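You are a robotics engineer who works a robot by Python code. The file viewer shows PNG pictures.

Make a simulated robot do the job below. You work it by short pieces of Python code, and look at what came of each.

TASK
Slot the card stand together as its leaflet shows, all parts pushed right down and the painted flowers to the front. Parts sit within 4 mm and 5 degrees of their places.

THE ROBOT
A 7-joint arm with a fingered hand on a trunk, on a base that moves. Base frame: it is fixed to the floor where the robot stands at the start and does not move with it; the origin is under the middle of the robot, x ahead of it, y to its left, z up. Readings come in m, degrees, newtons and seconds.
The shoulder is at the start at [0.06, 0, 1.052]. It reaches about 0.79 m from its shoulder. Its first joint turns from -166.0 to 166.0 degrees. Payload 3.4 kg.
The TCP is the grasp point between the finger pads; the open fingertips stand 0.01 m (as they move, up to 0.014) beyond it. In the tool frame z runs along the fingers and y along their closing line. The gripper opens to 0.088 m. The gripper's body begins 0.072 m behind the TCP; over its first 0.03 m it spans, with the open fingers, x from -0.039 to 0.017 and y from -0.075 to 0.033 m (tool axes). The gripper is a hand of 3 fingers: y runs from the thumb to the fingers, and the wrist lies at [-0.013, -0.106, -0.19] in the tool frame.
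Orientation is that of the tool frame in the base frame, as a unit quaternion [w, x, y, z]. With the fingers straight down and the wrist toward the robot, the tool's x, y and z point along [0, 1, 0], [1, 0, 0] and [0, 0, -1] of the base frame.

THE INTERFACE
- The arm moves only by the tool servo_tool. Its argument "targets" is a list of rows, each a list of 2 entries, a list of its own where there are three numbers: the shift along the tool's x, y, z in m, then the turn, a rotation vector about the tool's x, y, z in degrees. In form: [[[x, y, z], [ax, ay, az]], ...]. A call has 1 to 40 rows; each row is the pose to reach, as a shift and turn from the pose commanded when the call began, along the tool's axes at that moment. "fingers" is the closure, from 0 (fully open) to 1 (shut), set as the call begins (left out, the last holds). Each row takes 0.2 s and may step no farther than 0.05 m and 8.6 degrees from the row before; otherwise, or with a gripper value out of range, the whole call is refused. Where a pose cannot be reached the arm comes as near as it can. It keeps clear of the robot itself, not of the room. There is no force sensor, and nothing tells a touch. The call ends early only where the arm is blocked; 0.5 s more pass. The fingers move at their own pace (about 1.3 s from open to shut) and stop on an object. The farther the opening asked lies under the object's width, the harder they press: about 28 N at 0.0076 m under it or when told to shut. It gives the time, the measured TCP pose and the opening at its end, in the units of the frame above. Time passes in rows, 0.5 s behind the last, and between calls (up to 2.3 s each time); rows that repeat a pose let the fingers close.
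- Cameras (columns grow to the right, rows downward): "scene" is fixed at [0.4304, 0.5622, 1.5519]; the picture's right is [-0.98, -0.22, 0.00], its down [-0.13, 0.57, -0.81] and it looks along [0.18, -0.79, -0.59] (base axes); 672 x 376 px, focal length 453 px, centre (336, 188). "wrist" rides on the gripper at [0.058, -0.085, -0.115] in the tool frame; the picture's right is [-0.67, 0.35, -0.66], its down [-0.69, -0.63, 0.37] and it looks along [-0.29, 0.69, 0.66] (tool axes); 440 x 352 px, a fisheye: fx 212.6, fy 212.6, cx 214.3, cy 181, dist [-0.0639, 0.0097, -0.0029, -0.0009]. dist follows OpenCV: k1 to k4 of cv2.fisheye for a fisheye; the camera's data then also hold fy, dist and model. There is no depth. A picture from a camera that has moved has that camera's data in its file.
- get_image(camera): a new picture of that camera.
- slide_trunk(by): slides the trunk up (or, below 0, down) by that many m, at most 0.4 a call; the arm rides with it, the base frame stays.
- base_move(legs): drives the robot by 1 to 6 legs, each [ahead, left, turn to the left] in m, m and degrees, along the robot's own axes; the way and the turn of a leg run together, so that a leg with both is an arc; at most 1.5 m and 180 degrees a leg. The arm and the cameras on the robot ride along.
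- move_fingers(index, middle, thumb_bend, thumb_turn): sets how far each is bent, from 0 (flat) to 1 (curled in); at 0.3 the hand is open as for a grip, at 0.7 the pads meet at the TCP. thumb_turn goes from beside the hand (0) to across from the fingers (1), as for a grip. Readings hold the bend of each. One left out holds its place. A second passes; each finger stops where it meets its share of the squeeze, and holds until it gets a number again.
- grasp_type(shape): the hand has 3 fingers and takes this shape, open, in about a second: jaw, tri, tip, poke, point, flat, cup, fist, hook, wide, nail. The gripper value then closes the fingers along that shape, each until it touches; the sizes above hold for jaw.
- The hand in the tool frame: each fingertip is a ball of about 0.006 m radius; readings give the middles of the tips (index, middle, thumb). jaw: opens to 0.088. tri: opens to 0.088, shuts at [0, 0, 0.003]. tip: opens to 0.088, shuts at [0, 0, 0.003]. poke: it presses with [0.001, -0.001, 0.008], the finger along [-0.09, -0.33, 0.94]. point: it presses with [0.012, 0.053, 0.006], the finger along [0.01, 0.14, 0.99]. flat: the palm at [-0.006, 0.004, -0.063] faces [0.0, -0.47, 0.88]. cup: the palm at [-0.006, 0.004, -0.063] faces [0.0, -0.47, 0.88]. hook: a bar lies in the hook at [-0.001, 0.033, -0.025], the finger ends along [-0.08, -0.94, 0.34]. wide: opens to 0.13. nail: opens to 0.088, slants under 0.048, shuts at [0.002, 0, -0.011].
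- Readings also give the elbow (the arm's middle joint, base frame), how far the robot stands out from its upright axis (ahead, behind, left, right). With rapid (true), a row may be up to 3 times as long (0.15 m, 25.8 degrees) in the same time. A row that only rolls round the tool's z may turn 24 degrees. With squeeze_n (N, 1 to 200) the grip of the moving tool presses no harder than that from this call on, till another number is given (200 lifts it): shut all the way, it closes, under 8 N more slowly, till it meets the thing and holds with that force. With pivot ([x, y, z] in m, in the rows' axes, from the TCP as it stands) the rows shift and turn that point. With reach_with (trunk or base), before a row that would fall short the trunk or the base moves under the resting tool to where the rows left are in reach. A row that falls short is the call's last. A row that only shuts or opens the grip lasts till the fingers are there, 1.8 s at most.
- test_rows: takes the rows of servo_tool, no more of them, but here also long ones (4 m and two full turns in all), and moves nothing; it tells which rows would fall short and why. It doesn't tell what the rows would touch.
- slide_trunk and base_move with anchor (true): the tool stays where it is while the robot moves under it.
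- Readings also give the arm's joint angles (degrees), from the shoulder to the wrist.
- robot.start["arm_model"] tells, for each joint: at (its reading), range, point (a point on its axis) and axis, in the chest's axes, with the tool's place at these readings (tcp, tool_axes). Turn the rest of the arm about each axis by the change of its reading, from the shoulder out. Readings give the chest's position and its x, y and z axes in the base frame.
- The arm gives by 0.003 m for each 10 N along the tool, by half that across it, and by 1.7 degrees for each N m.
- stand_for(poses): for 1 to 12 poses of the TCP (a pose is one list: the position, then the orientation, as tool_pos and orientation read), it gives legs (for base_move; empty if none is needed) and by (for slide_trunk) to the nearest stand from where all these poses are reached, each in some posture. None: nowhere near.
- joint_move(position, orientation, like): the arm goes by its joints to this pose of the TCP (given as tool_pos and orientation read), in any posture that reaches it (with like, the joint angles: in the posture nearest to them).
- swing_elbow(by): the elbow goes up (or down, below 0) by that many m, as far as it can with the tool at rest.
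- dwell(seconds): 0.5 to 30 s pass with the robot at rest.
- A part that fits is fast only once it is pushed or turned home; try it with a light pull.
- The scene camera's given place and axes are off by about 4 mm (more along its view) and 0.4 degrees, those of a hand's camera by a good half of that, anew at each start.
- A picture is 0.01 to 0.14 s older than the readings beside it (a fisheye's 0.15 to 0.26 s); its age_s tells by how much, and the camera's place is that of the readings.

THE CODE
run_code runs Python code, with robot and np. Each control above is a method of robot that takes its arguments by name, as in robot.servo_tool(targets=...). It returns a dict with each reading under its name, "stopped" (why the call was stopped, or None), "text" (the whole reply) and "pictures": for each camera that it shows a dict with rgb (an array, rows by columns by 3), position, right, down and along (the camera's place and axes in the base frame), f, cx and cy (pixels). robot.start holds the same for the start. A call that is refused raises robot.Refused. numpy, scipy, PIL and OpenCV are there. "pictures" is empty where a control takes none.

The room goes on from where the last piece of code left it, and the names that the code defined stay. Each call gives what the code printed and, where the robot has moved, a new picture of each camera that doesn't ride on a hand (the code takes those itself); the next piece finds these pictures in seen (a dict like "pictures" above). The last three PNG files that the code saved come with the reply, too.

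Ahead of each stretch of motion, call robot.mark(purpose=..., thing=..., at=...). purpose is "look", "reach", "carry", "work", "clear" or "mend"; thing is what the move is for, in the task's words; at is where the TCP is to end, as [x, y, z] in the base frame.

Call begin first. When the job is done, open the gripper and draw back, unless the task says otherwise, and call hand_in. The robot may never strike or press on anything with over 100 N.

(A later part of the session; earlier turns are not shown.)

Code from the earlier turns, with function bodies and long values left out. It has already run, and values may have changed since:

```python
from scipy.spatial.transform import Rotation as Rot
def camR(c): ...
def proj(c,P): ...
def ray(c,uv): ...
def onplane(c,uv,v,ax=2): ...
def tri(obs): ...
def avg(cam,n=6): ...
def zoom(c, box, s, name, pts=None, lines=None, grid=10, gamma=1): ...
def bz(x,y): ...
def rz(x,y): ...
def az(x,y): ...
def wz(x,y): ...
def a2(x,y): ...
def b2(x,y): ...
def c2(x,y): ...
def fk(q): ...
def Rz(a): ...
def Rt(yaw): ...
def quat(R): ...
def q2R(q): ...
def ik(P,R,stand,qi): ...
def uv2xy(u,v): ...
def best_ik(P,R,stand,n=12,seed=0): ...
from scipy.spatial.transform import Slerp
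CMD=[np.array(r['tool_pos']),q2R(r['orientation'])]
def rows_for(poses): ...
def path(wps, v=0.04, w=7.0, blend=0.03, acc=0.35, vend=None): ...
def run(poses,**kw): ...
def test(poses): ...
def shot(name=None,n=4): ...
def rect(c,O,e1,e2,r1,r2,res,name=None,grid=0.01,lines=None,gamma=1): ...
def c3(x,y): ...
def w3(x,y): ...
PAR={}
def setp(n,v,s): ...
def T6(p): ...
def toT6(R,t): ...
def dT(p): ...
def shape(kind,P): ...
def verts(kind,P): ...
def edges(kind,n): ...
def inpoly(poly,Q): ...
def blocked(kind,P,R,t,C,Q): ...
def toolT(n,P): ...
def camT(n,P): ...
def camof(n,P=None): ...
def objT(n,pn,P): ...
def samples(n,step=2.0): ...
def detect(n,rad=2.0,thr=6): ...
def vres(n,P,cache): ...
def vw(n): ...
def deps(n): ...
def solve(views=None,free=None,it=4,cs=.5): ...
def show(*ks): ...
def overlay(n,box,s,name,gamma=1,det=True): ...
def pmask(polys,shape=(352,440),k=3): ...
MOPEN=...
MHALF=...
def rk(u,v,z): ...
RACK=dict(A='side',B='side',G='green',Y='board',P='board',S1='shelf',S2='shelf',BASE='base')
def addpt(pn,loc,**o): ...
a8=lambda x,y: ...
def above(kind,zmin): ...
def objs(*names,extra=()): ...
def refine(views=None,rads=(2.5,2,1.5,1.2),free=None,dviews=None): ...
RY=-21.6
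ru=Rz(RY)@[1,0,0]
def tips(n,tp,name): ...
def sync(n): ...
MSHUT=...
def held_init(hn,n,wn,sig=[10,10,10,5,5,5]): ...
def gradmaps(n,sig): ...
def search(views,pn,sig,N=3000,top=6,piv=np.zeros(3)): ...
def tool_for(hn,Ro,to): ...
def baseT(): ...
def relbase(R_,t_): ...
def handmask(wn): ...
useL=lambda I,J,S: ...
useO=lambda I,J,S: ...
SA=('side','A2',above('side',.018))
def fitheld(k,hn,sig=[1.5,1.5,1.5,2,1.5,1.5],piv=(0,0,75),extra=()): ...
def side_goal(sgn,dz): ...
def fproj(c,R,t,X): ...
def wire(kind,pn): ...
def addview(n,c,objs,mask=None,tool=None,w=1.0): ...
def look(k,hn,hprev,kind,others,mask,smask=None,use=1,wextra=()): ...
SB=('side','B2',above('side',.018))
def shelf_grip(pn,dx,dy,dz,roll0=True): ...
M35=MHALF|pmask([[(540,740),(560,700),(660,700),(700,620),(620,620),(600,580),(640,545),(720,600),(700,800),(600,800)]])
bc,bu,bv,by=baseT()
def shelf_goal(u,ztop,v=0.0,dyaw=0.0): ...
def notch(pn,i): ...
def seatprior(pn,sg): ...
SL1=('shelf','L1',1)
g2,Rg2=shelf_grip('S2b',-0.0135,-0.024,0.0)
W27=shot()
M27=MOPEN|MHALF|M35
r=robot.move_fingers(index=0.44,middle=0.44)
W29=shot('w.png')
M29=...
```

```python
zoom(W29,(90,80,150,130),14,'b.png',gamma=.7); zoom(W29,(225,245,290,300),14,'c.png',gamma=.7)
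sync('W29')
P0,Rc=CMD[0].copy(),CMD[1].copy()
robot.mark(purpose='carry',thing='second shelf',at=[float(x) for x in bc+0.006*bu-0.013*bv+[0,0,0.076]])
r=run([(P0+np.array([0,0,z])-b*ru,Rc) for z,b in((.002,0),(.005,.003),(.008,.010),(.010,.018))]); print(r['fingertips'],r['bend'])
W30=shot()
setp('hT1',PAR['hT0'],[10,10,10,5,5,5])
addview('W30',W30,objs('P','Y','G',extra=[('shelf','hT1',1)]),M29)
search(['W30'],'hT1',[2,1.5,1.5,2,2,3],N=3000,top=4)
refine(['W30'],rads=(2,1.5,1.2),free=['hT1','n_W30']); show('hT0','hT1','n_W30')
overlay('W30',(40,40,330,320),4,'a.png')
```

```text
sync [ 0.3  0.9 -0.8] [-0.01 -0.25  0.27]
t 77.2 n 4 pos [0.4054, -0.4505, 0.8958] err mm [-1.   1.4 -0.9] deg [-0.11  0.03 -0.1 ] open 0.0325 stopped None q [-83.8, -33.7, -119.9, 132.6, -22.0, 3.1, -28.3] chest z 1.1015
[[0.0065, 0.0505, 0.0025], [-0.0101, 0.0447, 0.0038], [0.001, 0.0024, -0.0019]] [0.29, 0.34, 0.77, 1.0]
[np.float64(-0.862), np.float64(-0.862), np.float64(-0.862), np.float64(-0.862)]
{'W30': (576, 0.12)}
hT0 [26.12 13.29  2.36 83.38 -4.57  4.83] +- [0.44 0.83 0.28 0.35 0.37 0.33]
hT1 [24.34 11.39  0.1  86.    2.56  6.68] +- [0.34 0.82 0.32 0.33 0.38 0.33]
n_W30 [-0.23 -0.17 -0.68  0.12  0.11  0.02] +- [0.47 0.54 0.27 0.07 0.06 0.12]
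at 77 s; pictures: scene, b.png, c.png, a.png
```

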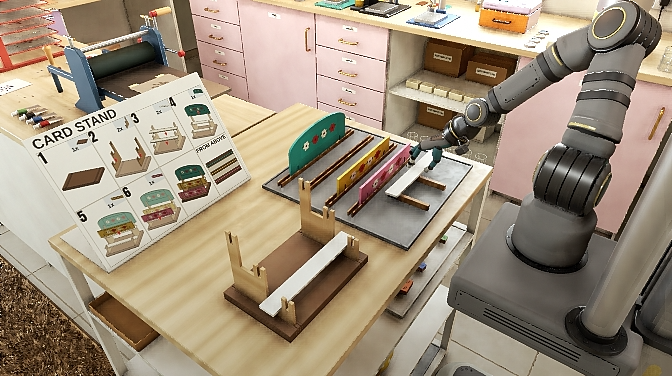

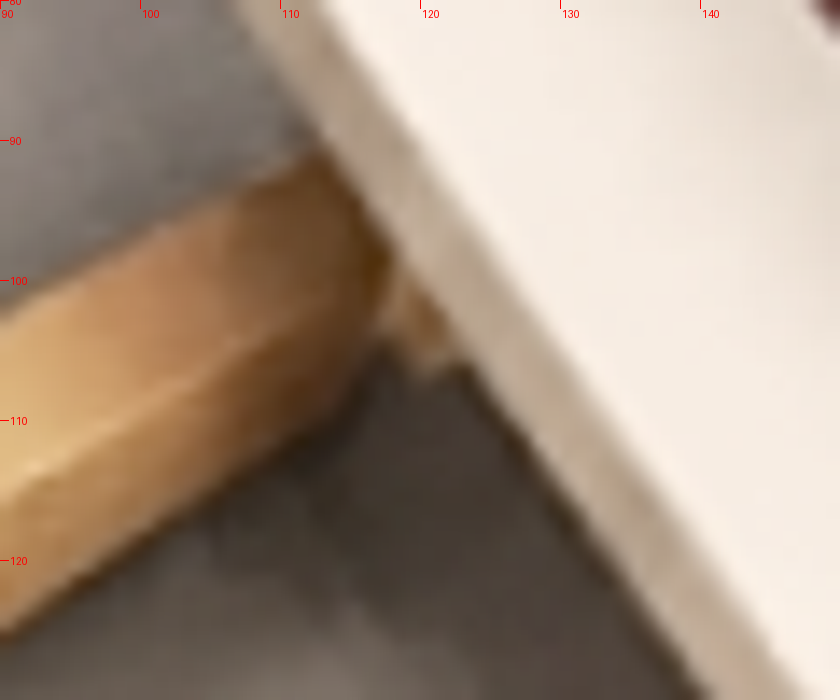

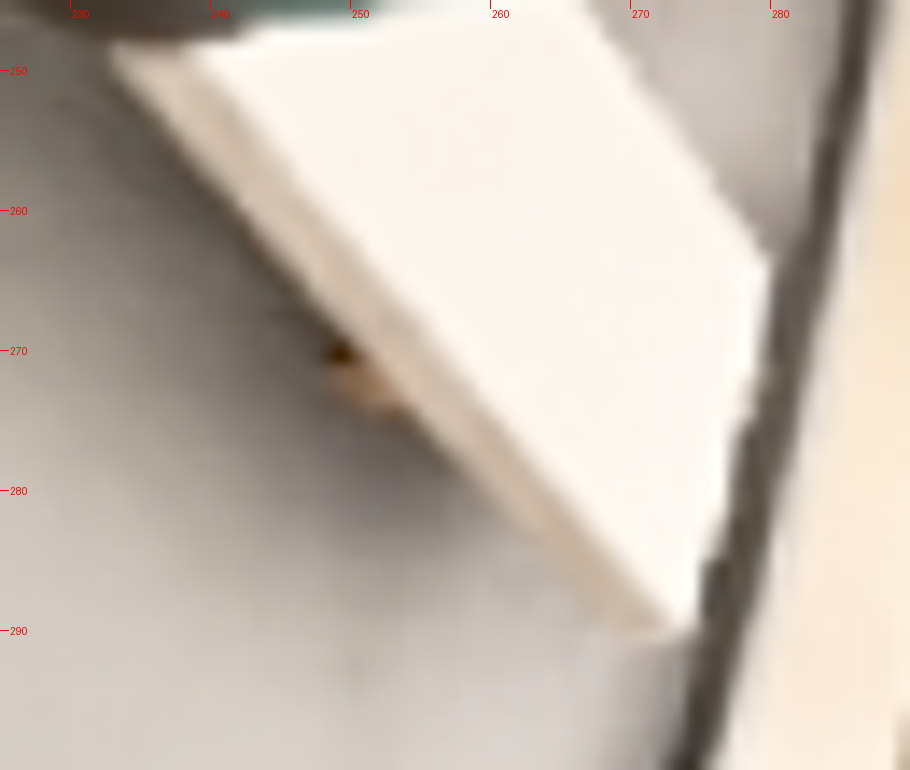

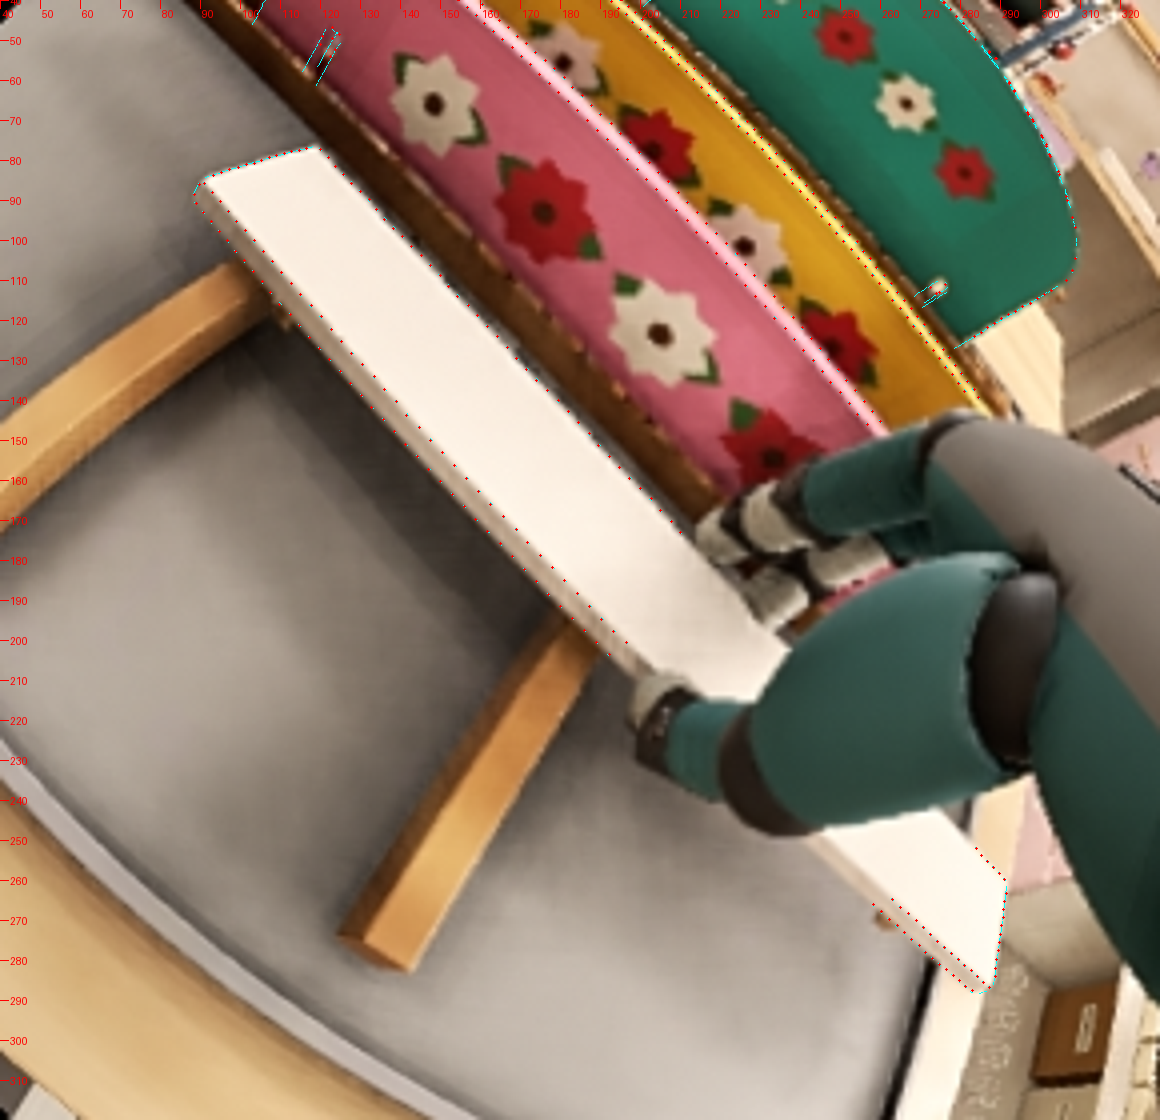

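```python
sync('W30')
tgt=np.array(rk(0.545,-0.267,0.8905))
Ro=Rot.from_euler('ZYX',[RY+90,-3,3],degrees=True).as_matrix()
P,R=tool_for('hT1',Ro,tgt)
robot.mark(purpose='mend',thing='second shelf',at=[float(x) for x in P])
r=run(path([(P+[0,0,0.003],R),(P,R)],v=0.012,w=3,blend=0.003)); print(r['fingertips'])
r=robot.move_fingers(thumb_bend=0.45); print(r['fingertips'],r['bend'])
W31=shot('w.png'); S31=avg('scene',4)
setp('S2c',np.r_[tgt*1000-[0,0,2],RY+90,-4.9,0],[5,5,5,5,3,.2]); RACK['S2c']='shelf'
setp('P2',PAR['P'],[3,3,.3,2,.1,3]); RACK['P2']='board'
addview('W31',W31,objs('S2c','P2','Y','G'),M27); addview('S31',S31,objs('S2c','P2','Y','G'),handmask('W31'),tool='W31')
search(['W31','S31'],'S2c',[3,3,1,2,1.5,.2],N=2000,top=3)
refine(['W31','S31'],rads=(2,1.5,1.2),free=['S2c','P2','n_W31']); show('S2c','P','P2','n_W31'); held_init('hx','W31','S2c'); show('hx')
overlay('W31',(40,40,330,320),4,'a.png')
```

```text
sync [-0.8  0.7 -0.4] [ 0.07  0.18 -0.09]
t 78.8 n 5 pos [0.3815, -0.4515, 0.8871] err mm [-0.4  0.8 -0.5] deg [0.02 0.03 0.09] open 0.0325 stopped None q [-69.3, -49.0, -113.8, 131.4, -27.6, 9.9, -38.2] chest z 1.1015
[[0.0065, 0.0505, 0.0025], [-0.0101, 0.0447, 0.0038], [0.001, 0.0024, -0.0019]]
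[[0.0065, 0.0505, 0.0025], [-0.0101, 0.0447, 0.0038], [-0.0001, -0.0333, 0.0036]] [0.29, 0.34, 0.44, 0.99]
[np.float64(-0.935), np.float64(-0.935), np.float64(-0.935)]
{'W31': (599, 0.14), 'S31': (254, 0.11)}
S2c [ 405.67 -447.96  888.24   69.39   -5.12   -0.03] +- [0.41 0.56 0.37 0.17 0.19 0.16]
P [ 508.84 -419.67  868.62   68.41    0.02   -0.8 ] +- [0.72 0.57 1.31 0.09 0.07 0.51]
P2 [ 509.3  -419.63  868.66   68.34    0.04   -1.55] +- [0.7  0.5  0.24 0.16 0.09 0.78]
n_W31 [ 0.25 -0.06  0.51  0.21  0.08  0.07] +- [0.47 0.66 0.4  0.09 0.08 0.12]
hx [21.16 11.11 -1.67 86.73  0.5   3.58] +- [0.]
at 80 s; pictures: scene, w.png, a.png
```

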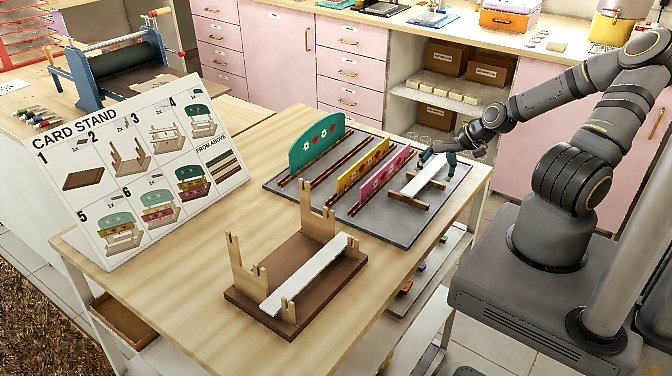

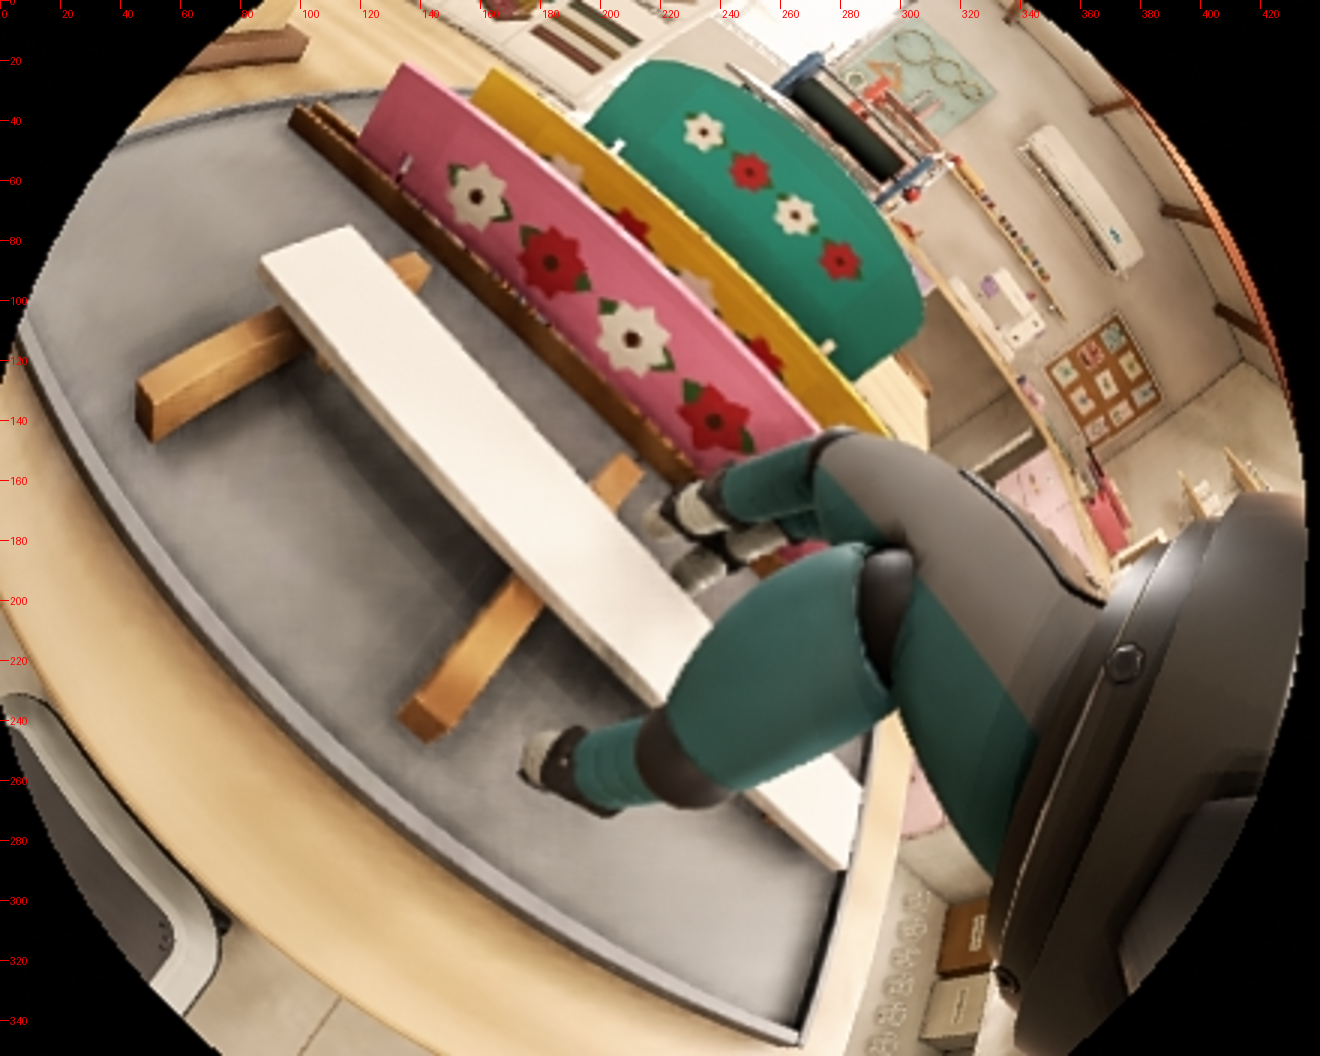

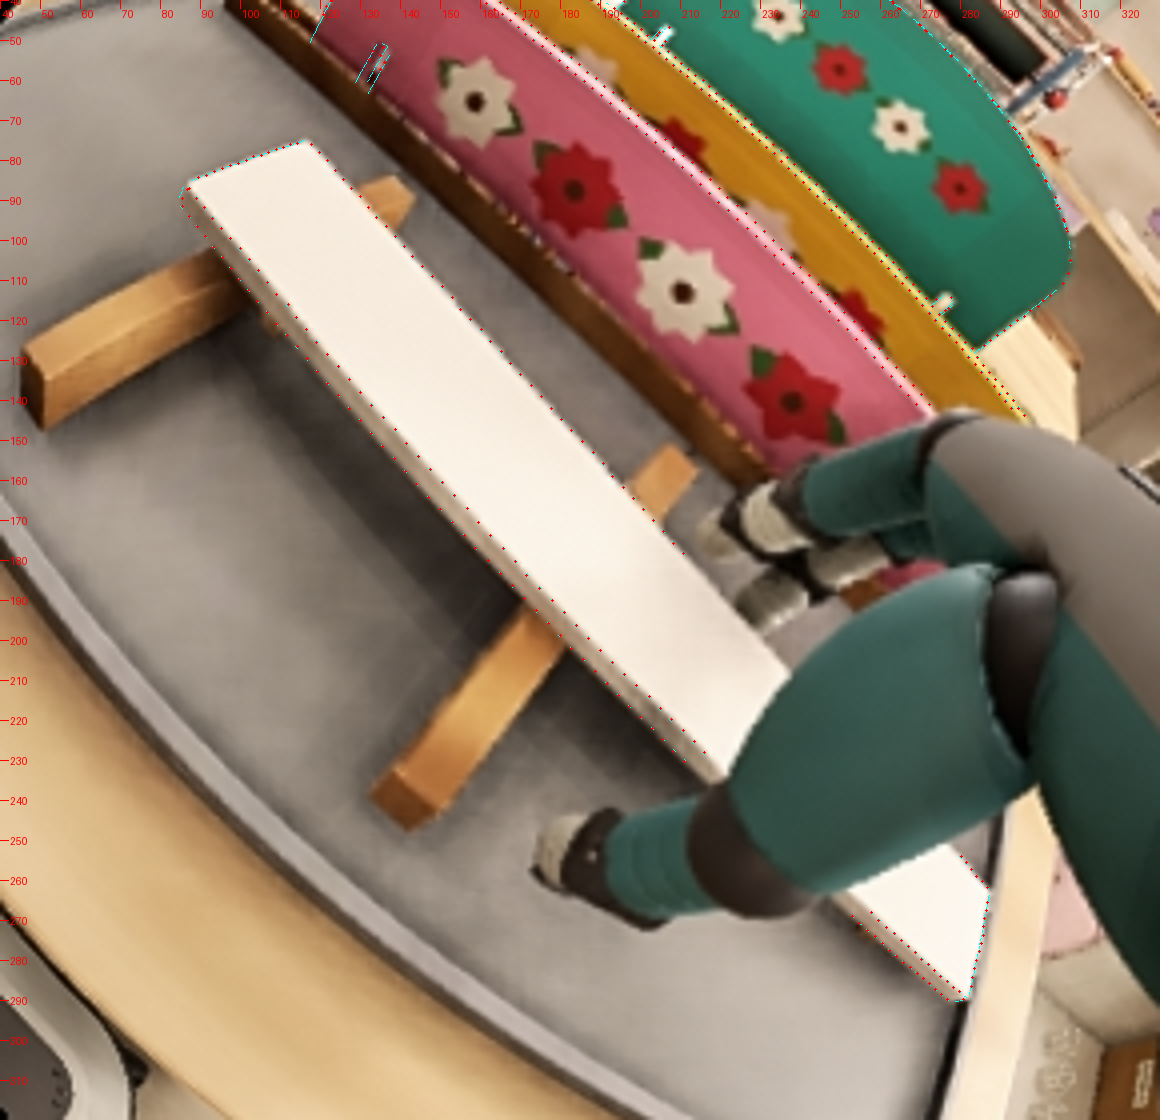

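```python
sync('W31')
g3,Rg3=shelf_grip('S2c',-0.0045,0.0,-0.0005)
robot.mark(purpose='mend',thing='second shelf',at=[float(x) for x in g3])
P0,Rc=CMD[0].copy(),CMD[1].copy(); sl=Slerp([0,1],Rot.from_matrix([Rc,Rg3]))
r=run([(P0+(g3-P0)*s,sl(s).as_matrix()) for s in(.45,.85,1)],fingers=0.42); print(r['fingertips'],r['bend'])
r=robot.move_fingers(index=0.555,middle=0.555,thumb_bend=0.70); print(r['fingertips'],r['bend'],r['opening'])
W32=shot()
addview('W32',W32,objs('P2','Y','G',extra=[('shelf','hT2',1)]),M35)
held_init('hT2','W32','S2c'); show('hT2')
search(['W32'],'hT2',[2,1.5,1.5,2,1.5,3],N=2500,top=4)
refine(['W32'],rads=(2,1.5,1.2),free=['hT2','n_W32']); show('hT2','n_W32')
overlay('W32',(40,60,330,352),4,'a.png')
```

```text
sync [ 0.2  0.1 -0.2] [0.16 0.1  0.14]
t 81.1 n 3 pos [0.4041, -0.4524, 0.8874] err mm [-0.  -0.3  0.1] deg [-0.34  0.01 -0.2 ] open 0.0538 stopped None q [-81.1, -41.3, -119.1, 129.4, -23.8, 7.5, -30.2] chest z 1.1015
[[0.0059, 0.0341, 0.0033], [-0.009, 0.0321, 0.004], [-0.001, -0.0317, 0.0026]] [0.44, 0.47, 0.46, 1.0]
[[0.0041, 0.0261, 0.0039], [-0.0088, 0.0251, 0.0041], [-0.0012, -0.0172, 0.0055]] [0.52, 0.52, 0.69, 1.0] 0.0276
hT2 [ 1.74  5.04 -0.21 90.17 -0.37  0.17] +- [0.]
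[np.float64(-0.916), np.float64(-0.916), np.float64(-0.916), np.float64(-0.915)]
{'W32': (609, 0.11)}
hT2 [ 3.97  5.79 -0.02 88.29 -0.03 -1.11] +- [0.23 0.54 0.28 0.18 0.26 0.38]
n_W32 [ 1.15 -0.68 -0.07  0.16  0.11  0.05] +- [0.47 0.6  0.26 0.07 0.06 0.12]
at 82 s; pictures: scene, a.png
```

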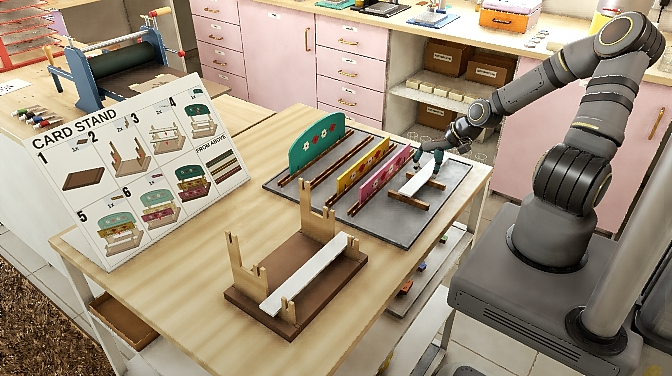

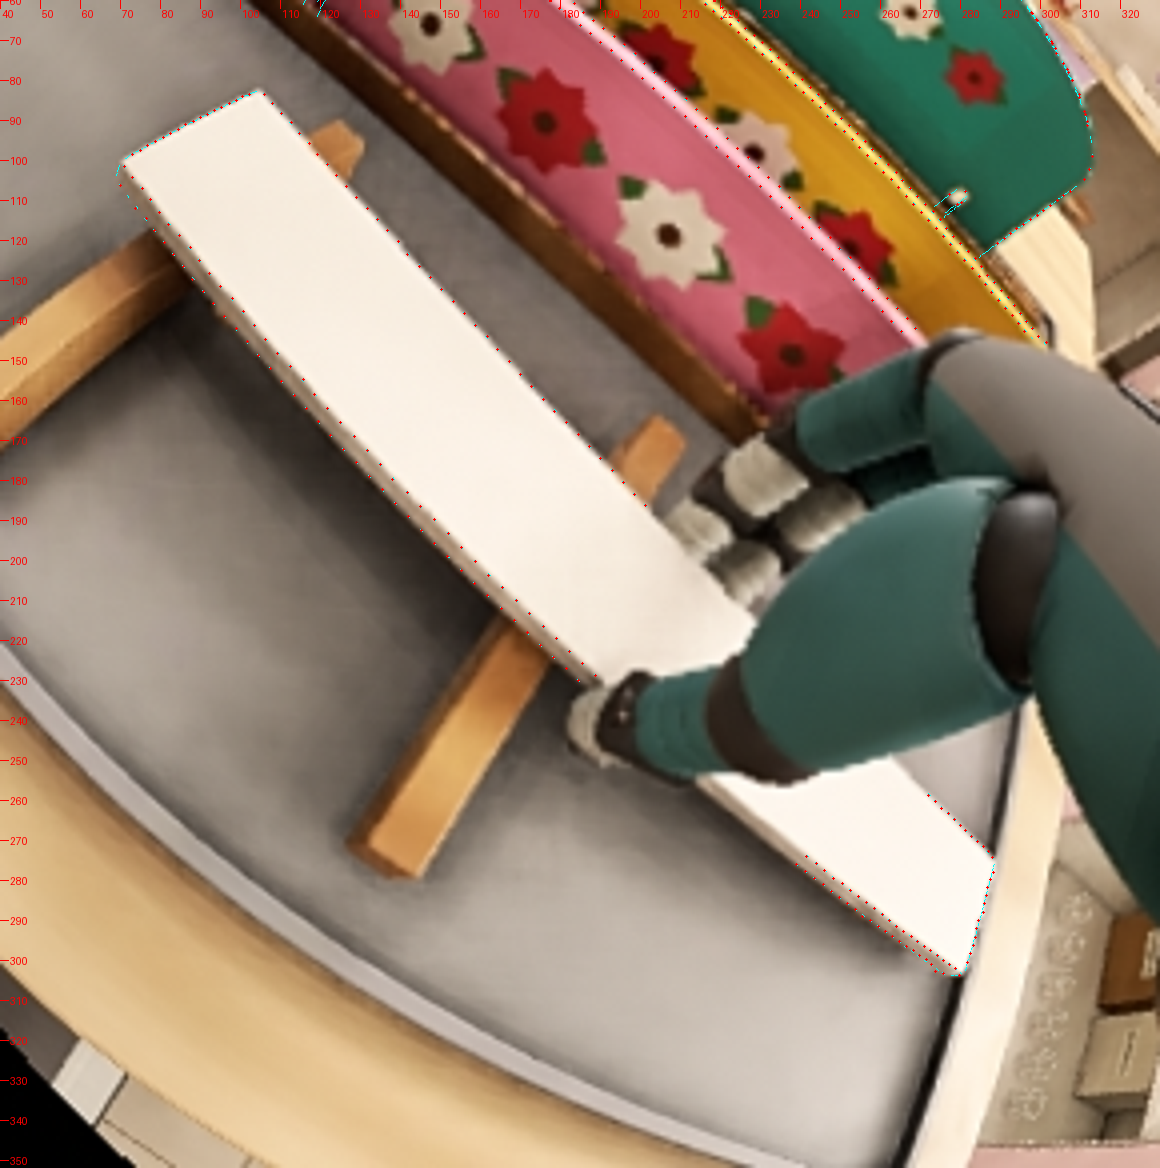

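```python
c=camof('W29'); R_,t_=objT('W29','hT0',PAR)
for uv in((116.5,103.5),(120.5,107.3),(248,271),(251,274)):
    d=R_.T@ray(c,uv)[0]; o=R_.T@(c['position']-t_); print([((o+d*(y-o[1])/d[1])*1000).round(1) for y in(.0175,.012)])
sync('W32')
Pt,Rtg=tool_for('hT2',*shelf_goal(0.022,0.128))
P0=CMD[0].copy()
ps=path([(P0+[0,0,0.04],CMD[1]),(P0+0.03*bv+0.012*bu+[0,0,0.105],Rtg),(bc-0.012*bu-0.30*bv+[0,0,0.145],Rtg),(bc-0.04*bu-0.12*bv+[0,0,0.145],Rtg),(bc-0.03*bu-0.03*bv+[0,0,0.142],Rtg),(Pt+[0,0,0.004],Rtg),(Pt,Rtg)],v=0.042,blend=0.02)
t=test(ps+path([tool_for('hT2',*shelf_goal(0.031,0.075))])[-1:])
if t['text'].startswith('every'):
    robot.mark(purpose='carry',thing='second shelf',at=[float(x) for x in tool_for('hT2',*shelf_goal(0.031,0.077))[0]])
    r=run(ps); print(r['fingertips'])
    ST=[('base','BASE',useO),SA,SB,SL1]
    W33,S33=look('33','hT3','hT2','shelf',ST,M35)
    refine(['W33','S33'],rads=(3,2),free=['n_W33'])
    fitheld('33','hT3',piv=(0,0,0))
    overlay('W33',(0,20,380,352),3,'a.png'); overlay('S33',(210,170,400,350),6,'b.png')
```

```text
[array([ 92.1,  17.5, -10.5]), array([ 94.8,  12. , -16.2])]
[array([87.3, 17.5, -9.2]), array([ 89.7,  12. , -14.9])]
[array([-85.6,  17.5,  -9. ]), array([-92.1,  12. , -14.6])]
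[array([-90.7,  17.5,  -8.6]), array([-97.5,  12. , -14.3])]
sync [-0.7 -0.6  0.6] [-0.25  0.07 -0.14]
every row is in reach
fingertips at the last pose, as now bent (base frame): [[0.684, -0.068, 0.948], [0.678, -0.079, 0.948], [0.642, -0.056, 0.948]]
t 86.8 n 16 pos [0.651, -0.058, 1.0069] err mm [0.8 0.1 0.1] deg [-0.01 -0.2  -0.18] open 0.0274 stopped None q [-43.3, 20.6, -1.2, 101.2, -39.6, 36.3, 69.0] chest z 1.1017
[[0.0039, 0.0247, 0.0048], [-0.0088, 0.0251, 0.0041], [-0.003, -0.0174, 0.0046]]
{'W33': (697, 0.16), 'S33': (707, 0.12)}
[np.float64(-0.781), np.float64(-0.781), np.float64(-0.781), np.float64(-0.781)]
{'W33': (827, 0.15), 'S33': (717, 0.09)}
hT3 [ 2.57  3.14  0.32 93.49  1.03 -1.77] +- [0.13 0.21 0.19 0.09 0.12 0.3 ]
n_W33 [ 0.03  0.96  0.02 -0.02 -0.23  0.01] +- [0.14 0.09 0.15 0.06 0.08 0.04]
rel [ 21.72  -1.41 128.1   95.13   0.93  -1.03] give [ 1.5  0.7 -0.3]
at 87 s; pictures: scene, a.png, b.png
```

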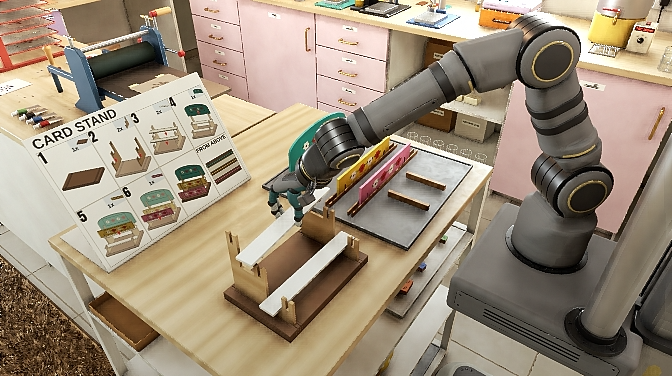

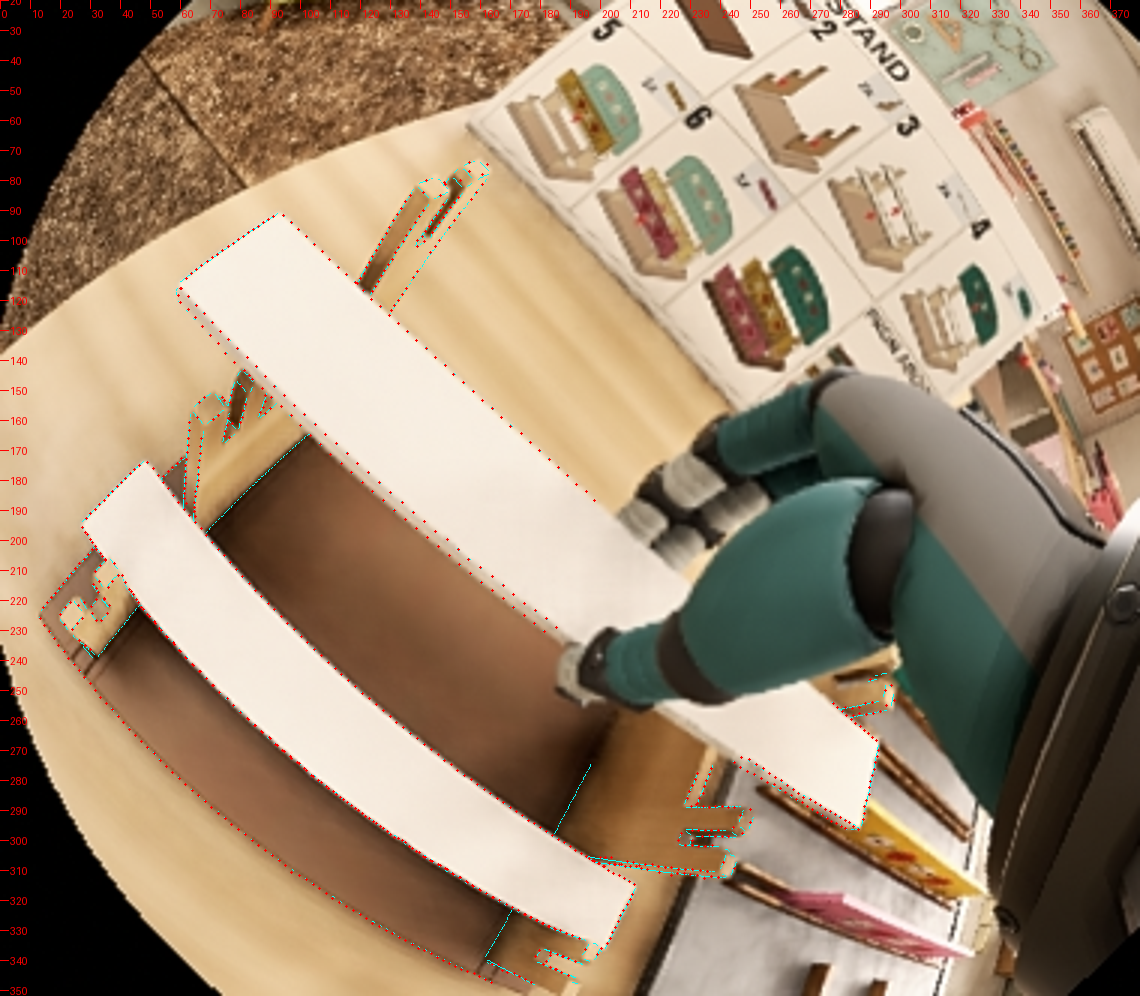

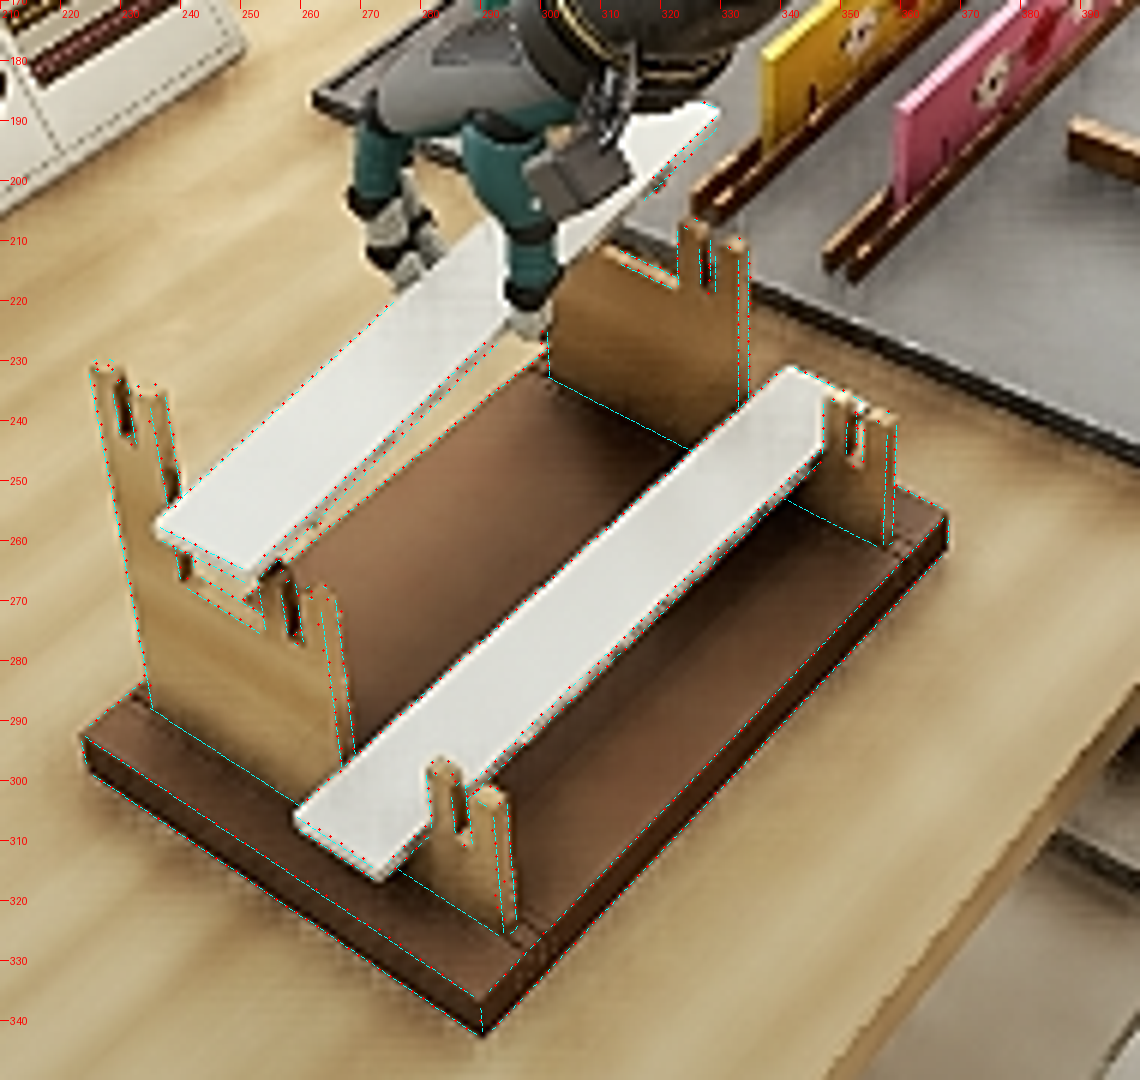

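```python
sync('W33')
un=(notch('A2',1)[0]+notch('B2',1)[0])/2000; yn=-np.degrees((notch('A2',1)[0]-notch('B2',1)[0])/200); print(un,yn)
r=run(path([tool_for('hT3',*shelf_goal(un-0.003,0.118,dyaw=yn+0.7)),tool_for('hT3',*shelf_goal(un-0.0006,0.112,dyaw=yn))],v=0.009,w=2.5,blend=0.003)); print(r['fingertips'])
W34,S34=look('34','hT4','hT3','shelf',ST,M35)
refine(['W34','S34'],rads=(3,2),free=['n_W34'])
fitheld('34','hT4',piv=(0,0,0))
overlay('W34',(30,60,320,340),4,'a.png')
```

```text
sync [ 1.5  0.7 -0.3] [-0.09 -0.35 -0.08]
0.030745 -0.15183381570966847
t 88.2 n 5 pos [0.6594, -0.0603, 0.9907] err mm [-0.3 -1.2  0.3] deg [0.08 0.13 0.03] open 0.0274 stopped None q [-44.0, 24.4, -2.4, 98.6, -39.4, 37.4, 73.9] chest z 1.1017
[[0.0039, 0.0247, 0.0048], [-0.0088, 0.0251, 0.0041], [-0.003, -0.0174, 0.0046]]
{'W34': (911, 0.18), 'S34': (721, 0.09)}
[np.float64(-0.822), np.float64(-0.822), np.float64(-0.822), np.float64(-0.822)]
{'W34': (897, 0.13), 'S34': (715, 0.09)}
hT4 [ 2.58  3.18  0.29 93.84  1.1  -1.62] +- [0.16 0.39 0.25 0.14 0.21 0.37]
n_W34 [-1.47  0.19  0.86 -0.24  0.02  0.18] +- [0.1  0.06 0.12 0.04 0.07 0.03]
rel [ 29.38  -1.42 113.98  90.66   0.23   0.2 ] give [-1.3 -1.1  2. ]
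at 88 s; pictures: scene, a.png
```

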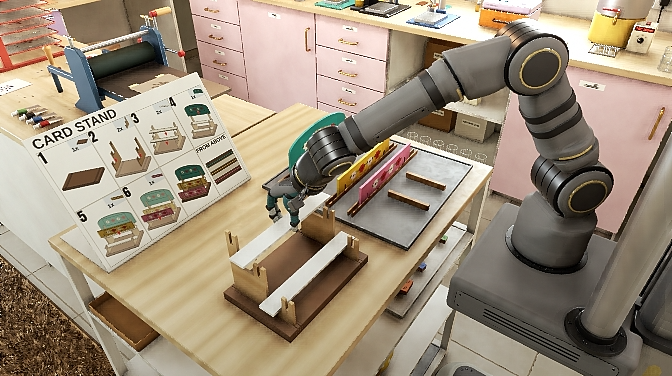

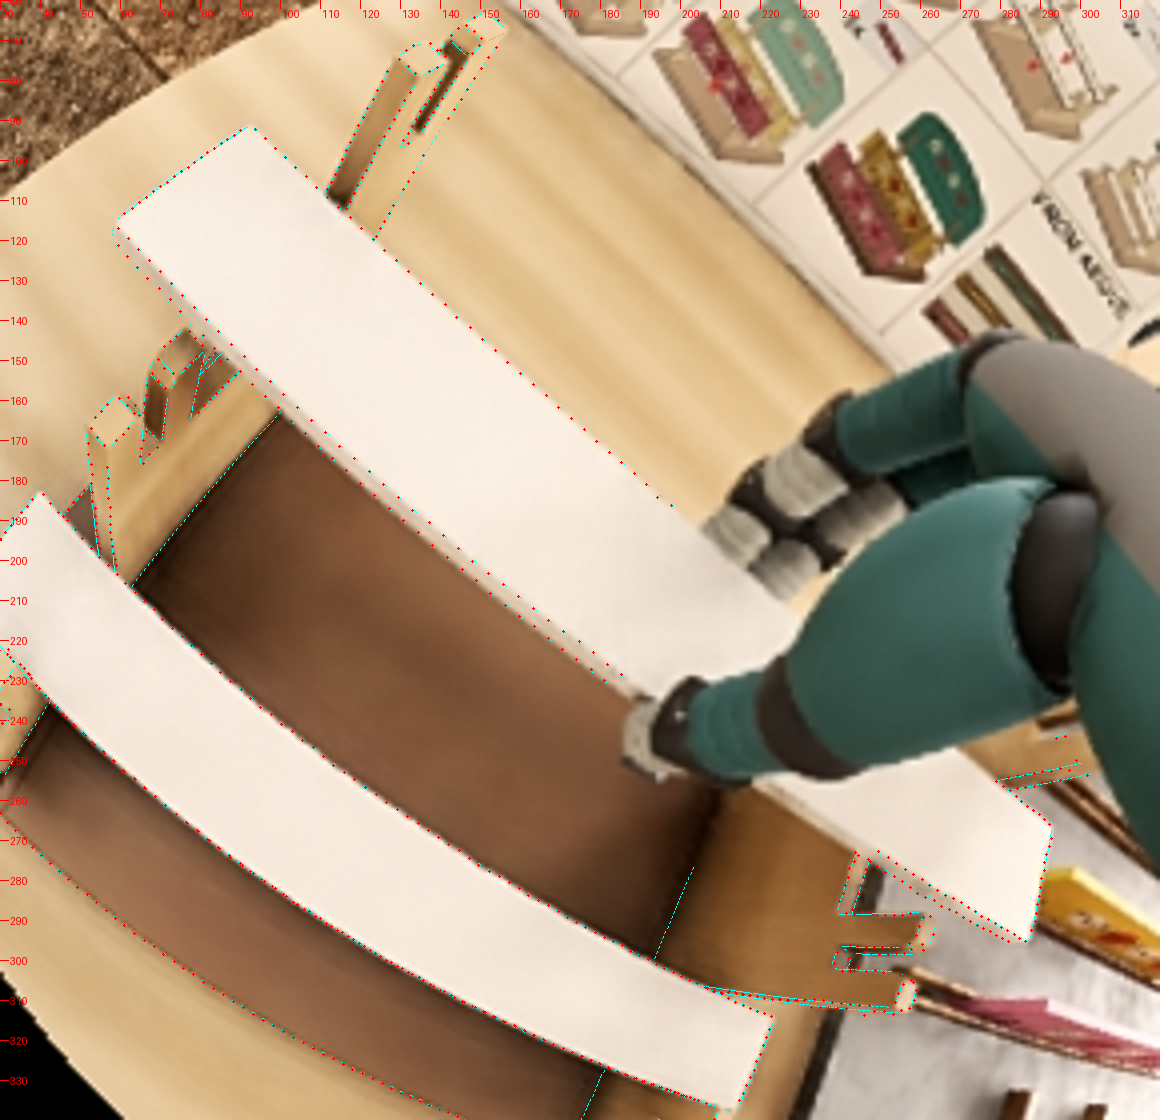

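```python
sync('W34')
ps=[tool_for('hT4',*shelf_goal(un+du,z,dyaw=yn)) for du,z in((.0005,.112),(.0007,.110),(.0007,.107),(.0007,.104),(.0004,.100),(0,.094))]
r=run(ps); print(r['fingertips'])
W35,S35=look('35','hT5','hT4','shelf',ST,M35)
refine(['W35','S35'],rads=(3,2),free=['n_W35'])
fitheld('35','hT5',piv=(0,0,0))
overlay('W35',(30,60,320,340),4,'a.png')
```

```text
sync [-1.3 -1.1  2. ] [-0.14  0.12  0.46]
t 90.1 n 6 pos [0.6599, -0.059, 0.969] err mm [-0.3  0.4 -3.4] deg [-0.13  0.43 -0.28] open 0.0275 stopped None q [-45.4, 27.3, -3.7, 98.6, -41.4, 35.6, 77.7] chest z 1.1017
[[0.0039, 0.0247, 0.0048], [-0.0088, 0.0251, 0.0041], [-0.0047, -0.0169, 0.0046]]
{'W35': (865, 0.22), 'S35': (671, 0.19)}
[np.float64(-0.885), np.float64(-0.885), np.float64(-0.885), np.float64(-0.884)]
{'W35': (863, 0.14), 'S35': (669, 0.15)}
hT5 [ 2.56  3.36  0.06 94.15  1.14 -1.9 ] +- [0.15 0.36 0.24 0.13 0.19 0.36]
n_W35 [-0.26 -1.15 -0.27 -0.13 -0.32 -0.23] +- [0.08 0.04 0.12 0.04 0.07 0.03]
rel [31.16  0.59 91.44 89.66  0.18 -0.38] give [ 0.5  0.2 -2.3]
at 90 s; pictures: scene, a.png
```

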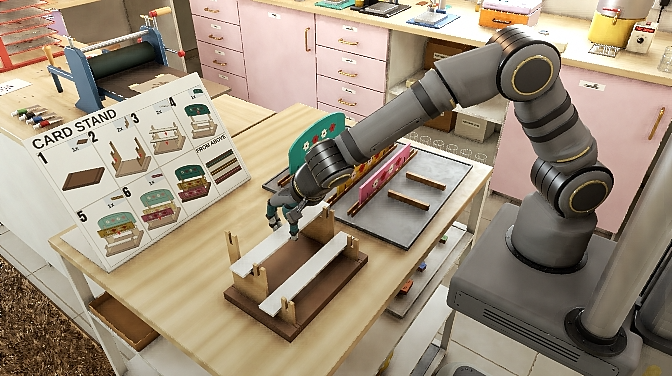

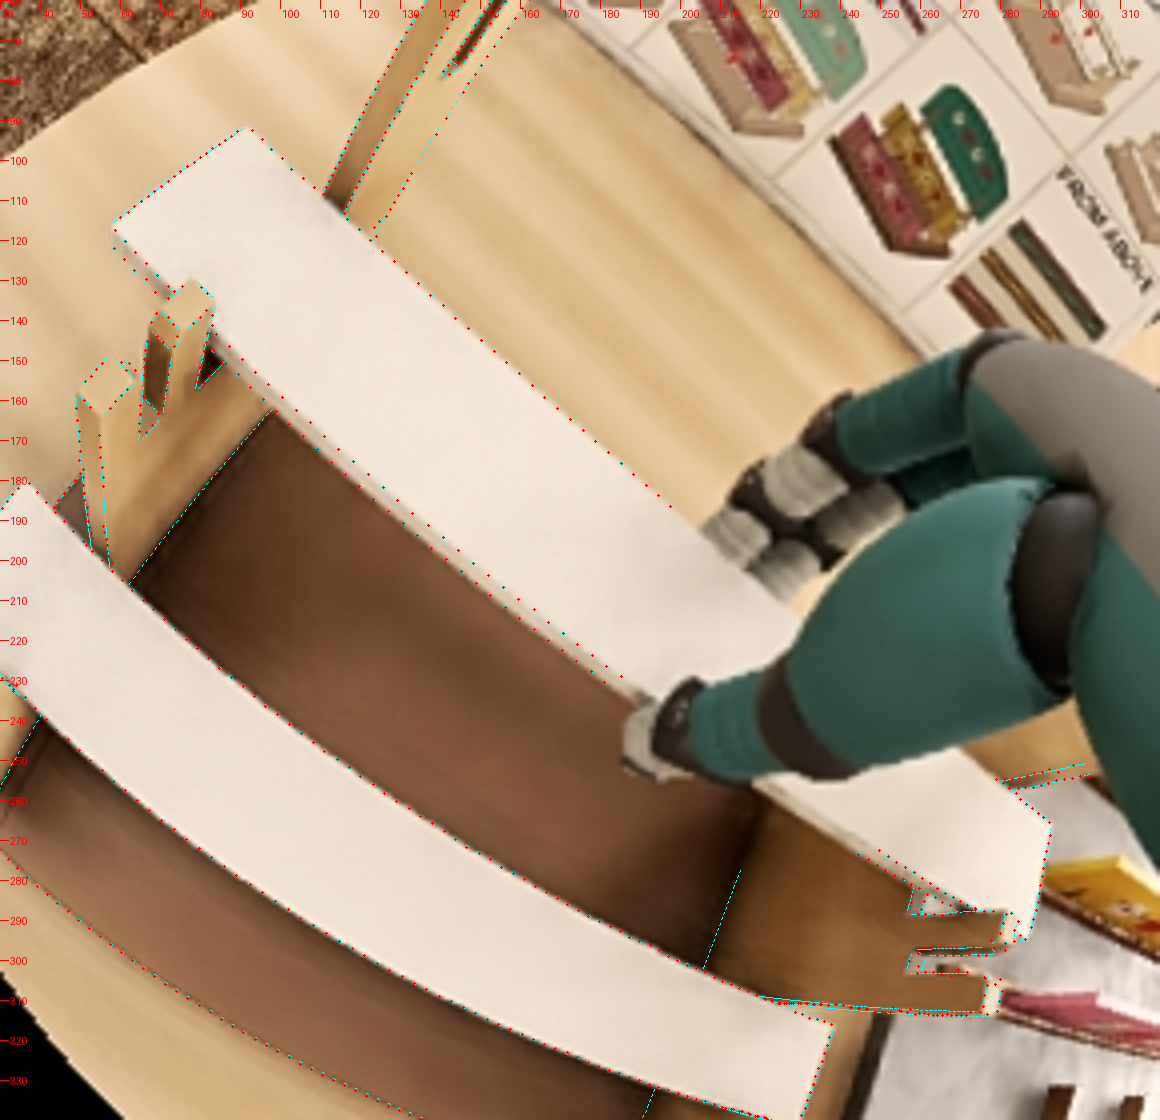

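```python
P0,Rc=CMD[0].copy(),CMD[1].copy()
off=-0.0008*bu-0.0005*bv
r=run([(P0+off-[0,0,d],Rc) for d in(.004,.009,.013,.016,.018)]); print(r['fingertips'])
W36,S36=look('36','hT6','hT5','shelf',ST,M35)
refine(['W36','S36'],rads=(3,2),free=['n_W36'])
fitheld('36','hT6',piv=(0,0,0))
overlay('W36',(30,60,320,340),4,'a.png'); overlay('S36',(210,170,400,350),6,'b.png')
```

```text
t 91.5 n 5 pos [0.6593, -0.0575, 0.9539] err mm [-0.   2.  -0.5] deg [-0.01  0.24 -0.29] open 0.0275 stopped None q [-46.3, 28.7, -4.8, 99.7, -43.1, 33.5, 80.3] chest z 1.1019
[[0.0039, 0.0247, 0.0048], [-0.0088, 0.0251, 0.0041], [-0.0047, -0.0169, 0.0046]]
{'W36': (908, 0.23), 'S36': (659, 0.2)}
[np.float64(-0.891), np.float64(-0.891), np.float64(-0.891), np.float64(-0.891)]
{'W36': (910, 0.17), 'S36': (654, 0.14)}
hT6 [ 2.4   3.12  0.88 94.22  1.06 -1.43] +- [0.16 0.33 0.26 0.13 0.17 0.37]
n_W36 [ 1.86  1.01  1.65 -0.17 -0.29 -0.22] +- [0.06 0.04 0.11 0.04 0.07 0.03]
rel [30.47 -0.2  77.15 89.73  0.14  0.04] give [0.8 0.1 0.6]
at 91 s; pictures: scene, a.png, b.png
```

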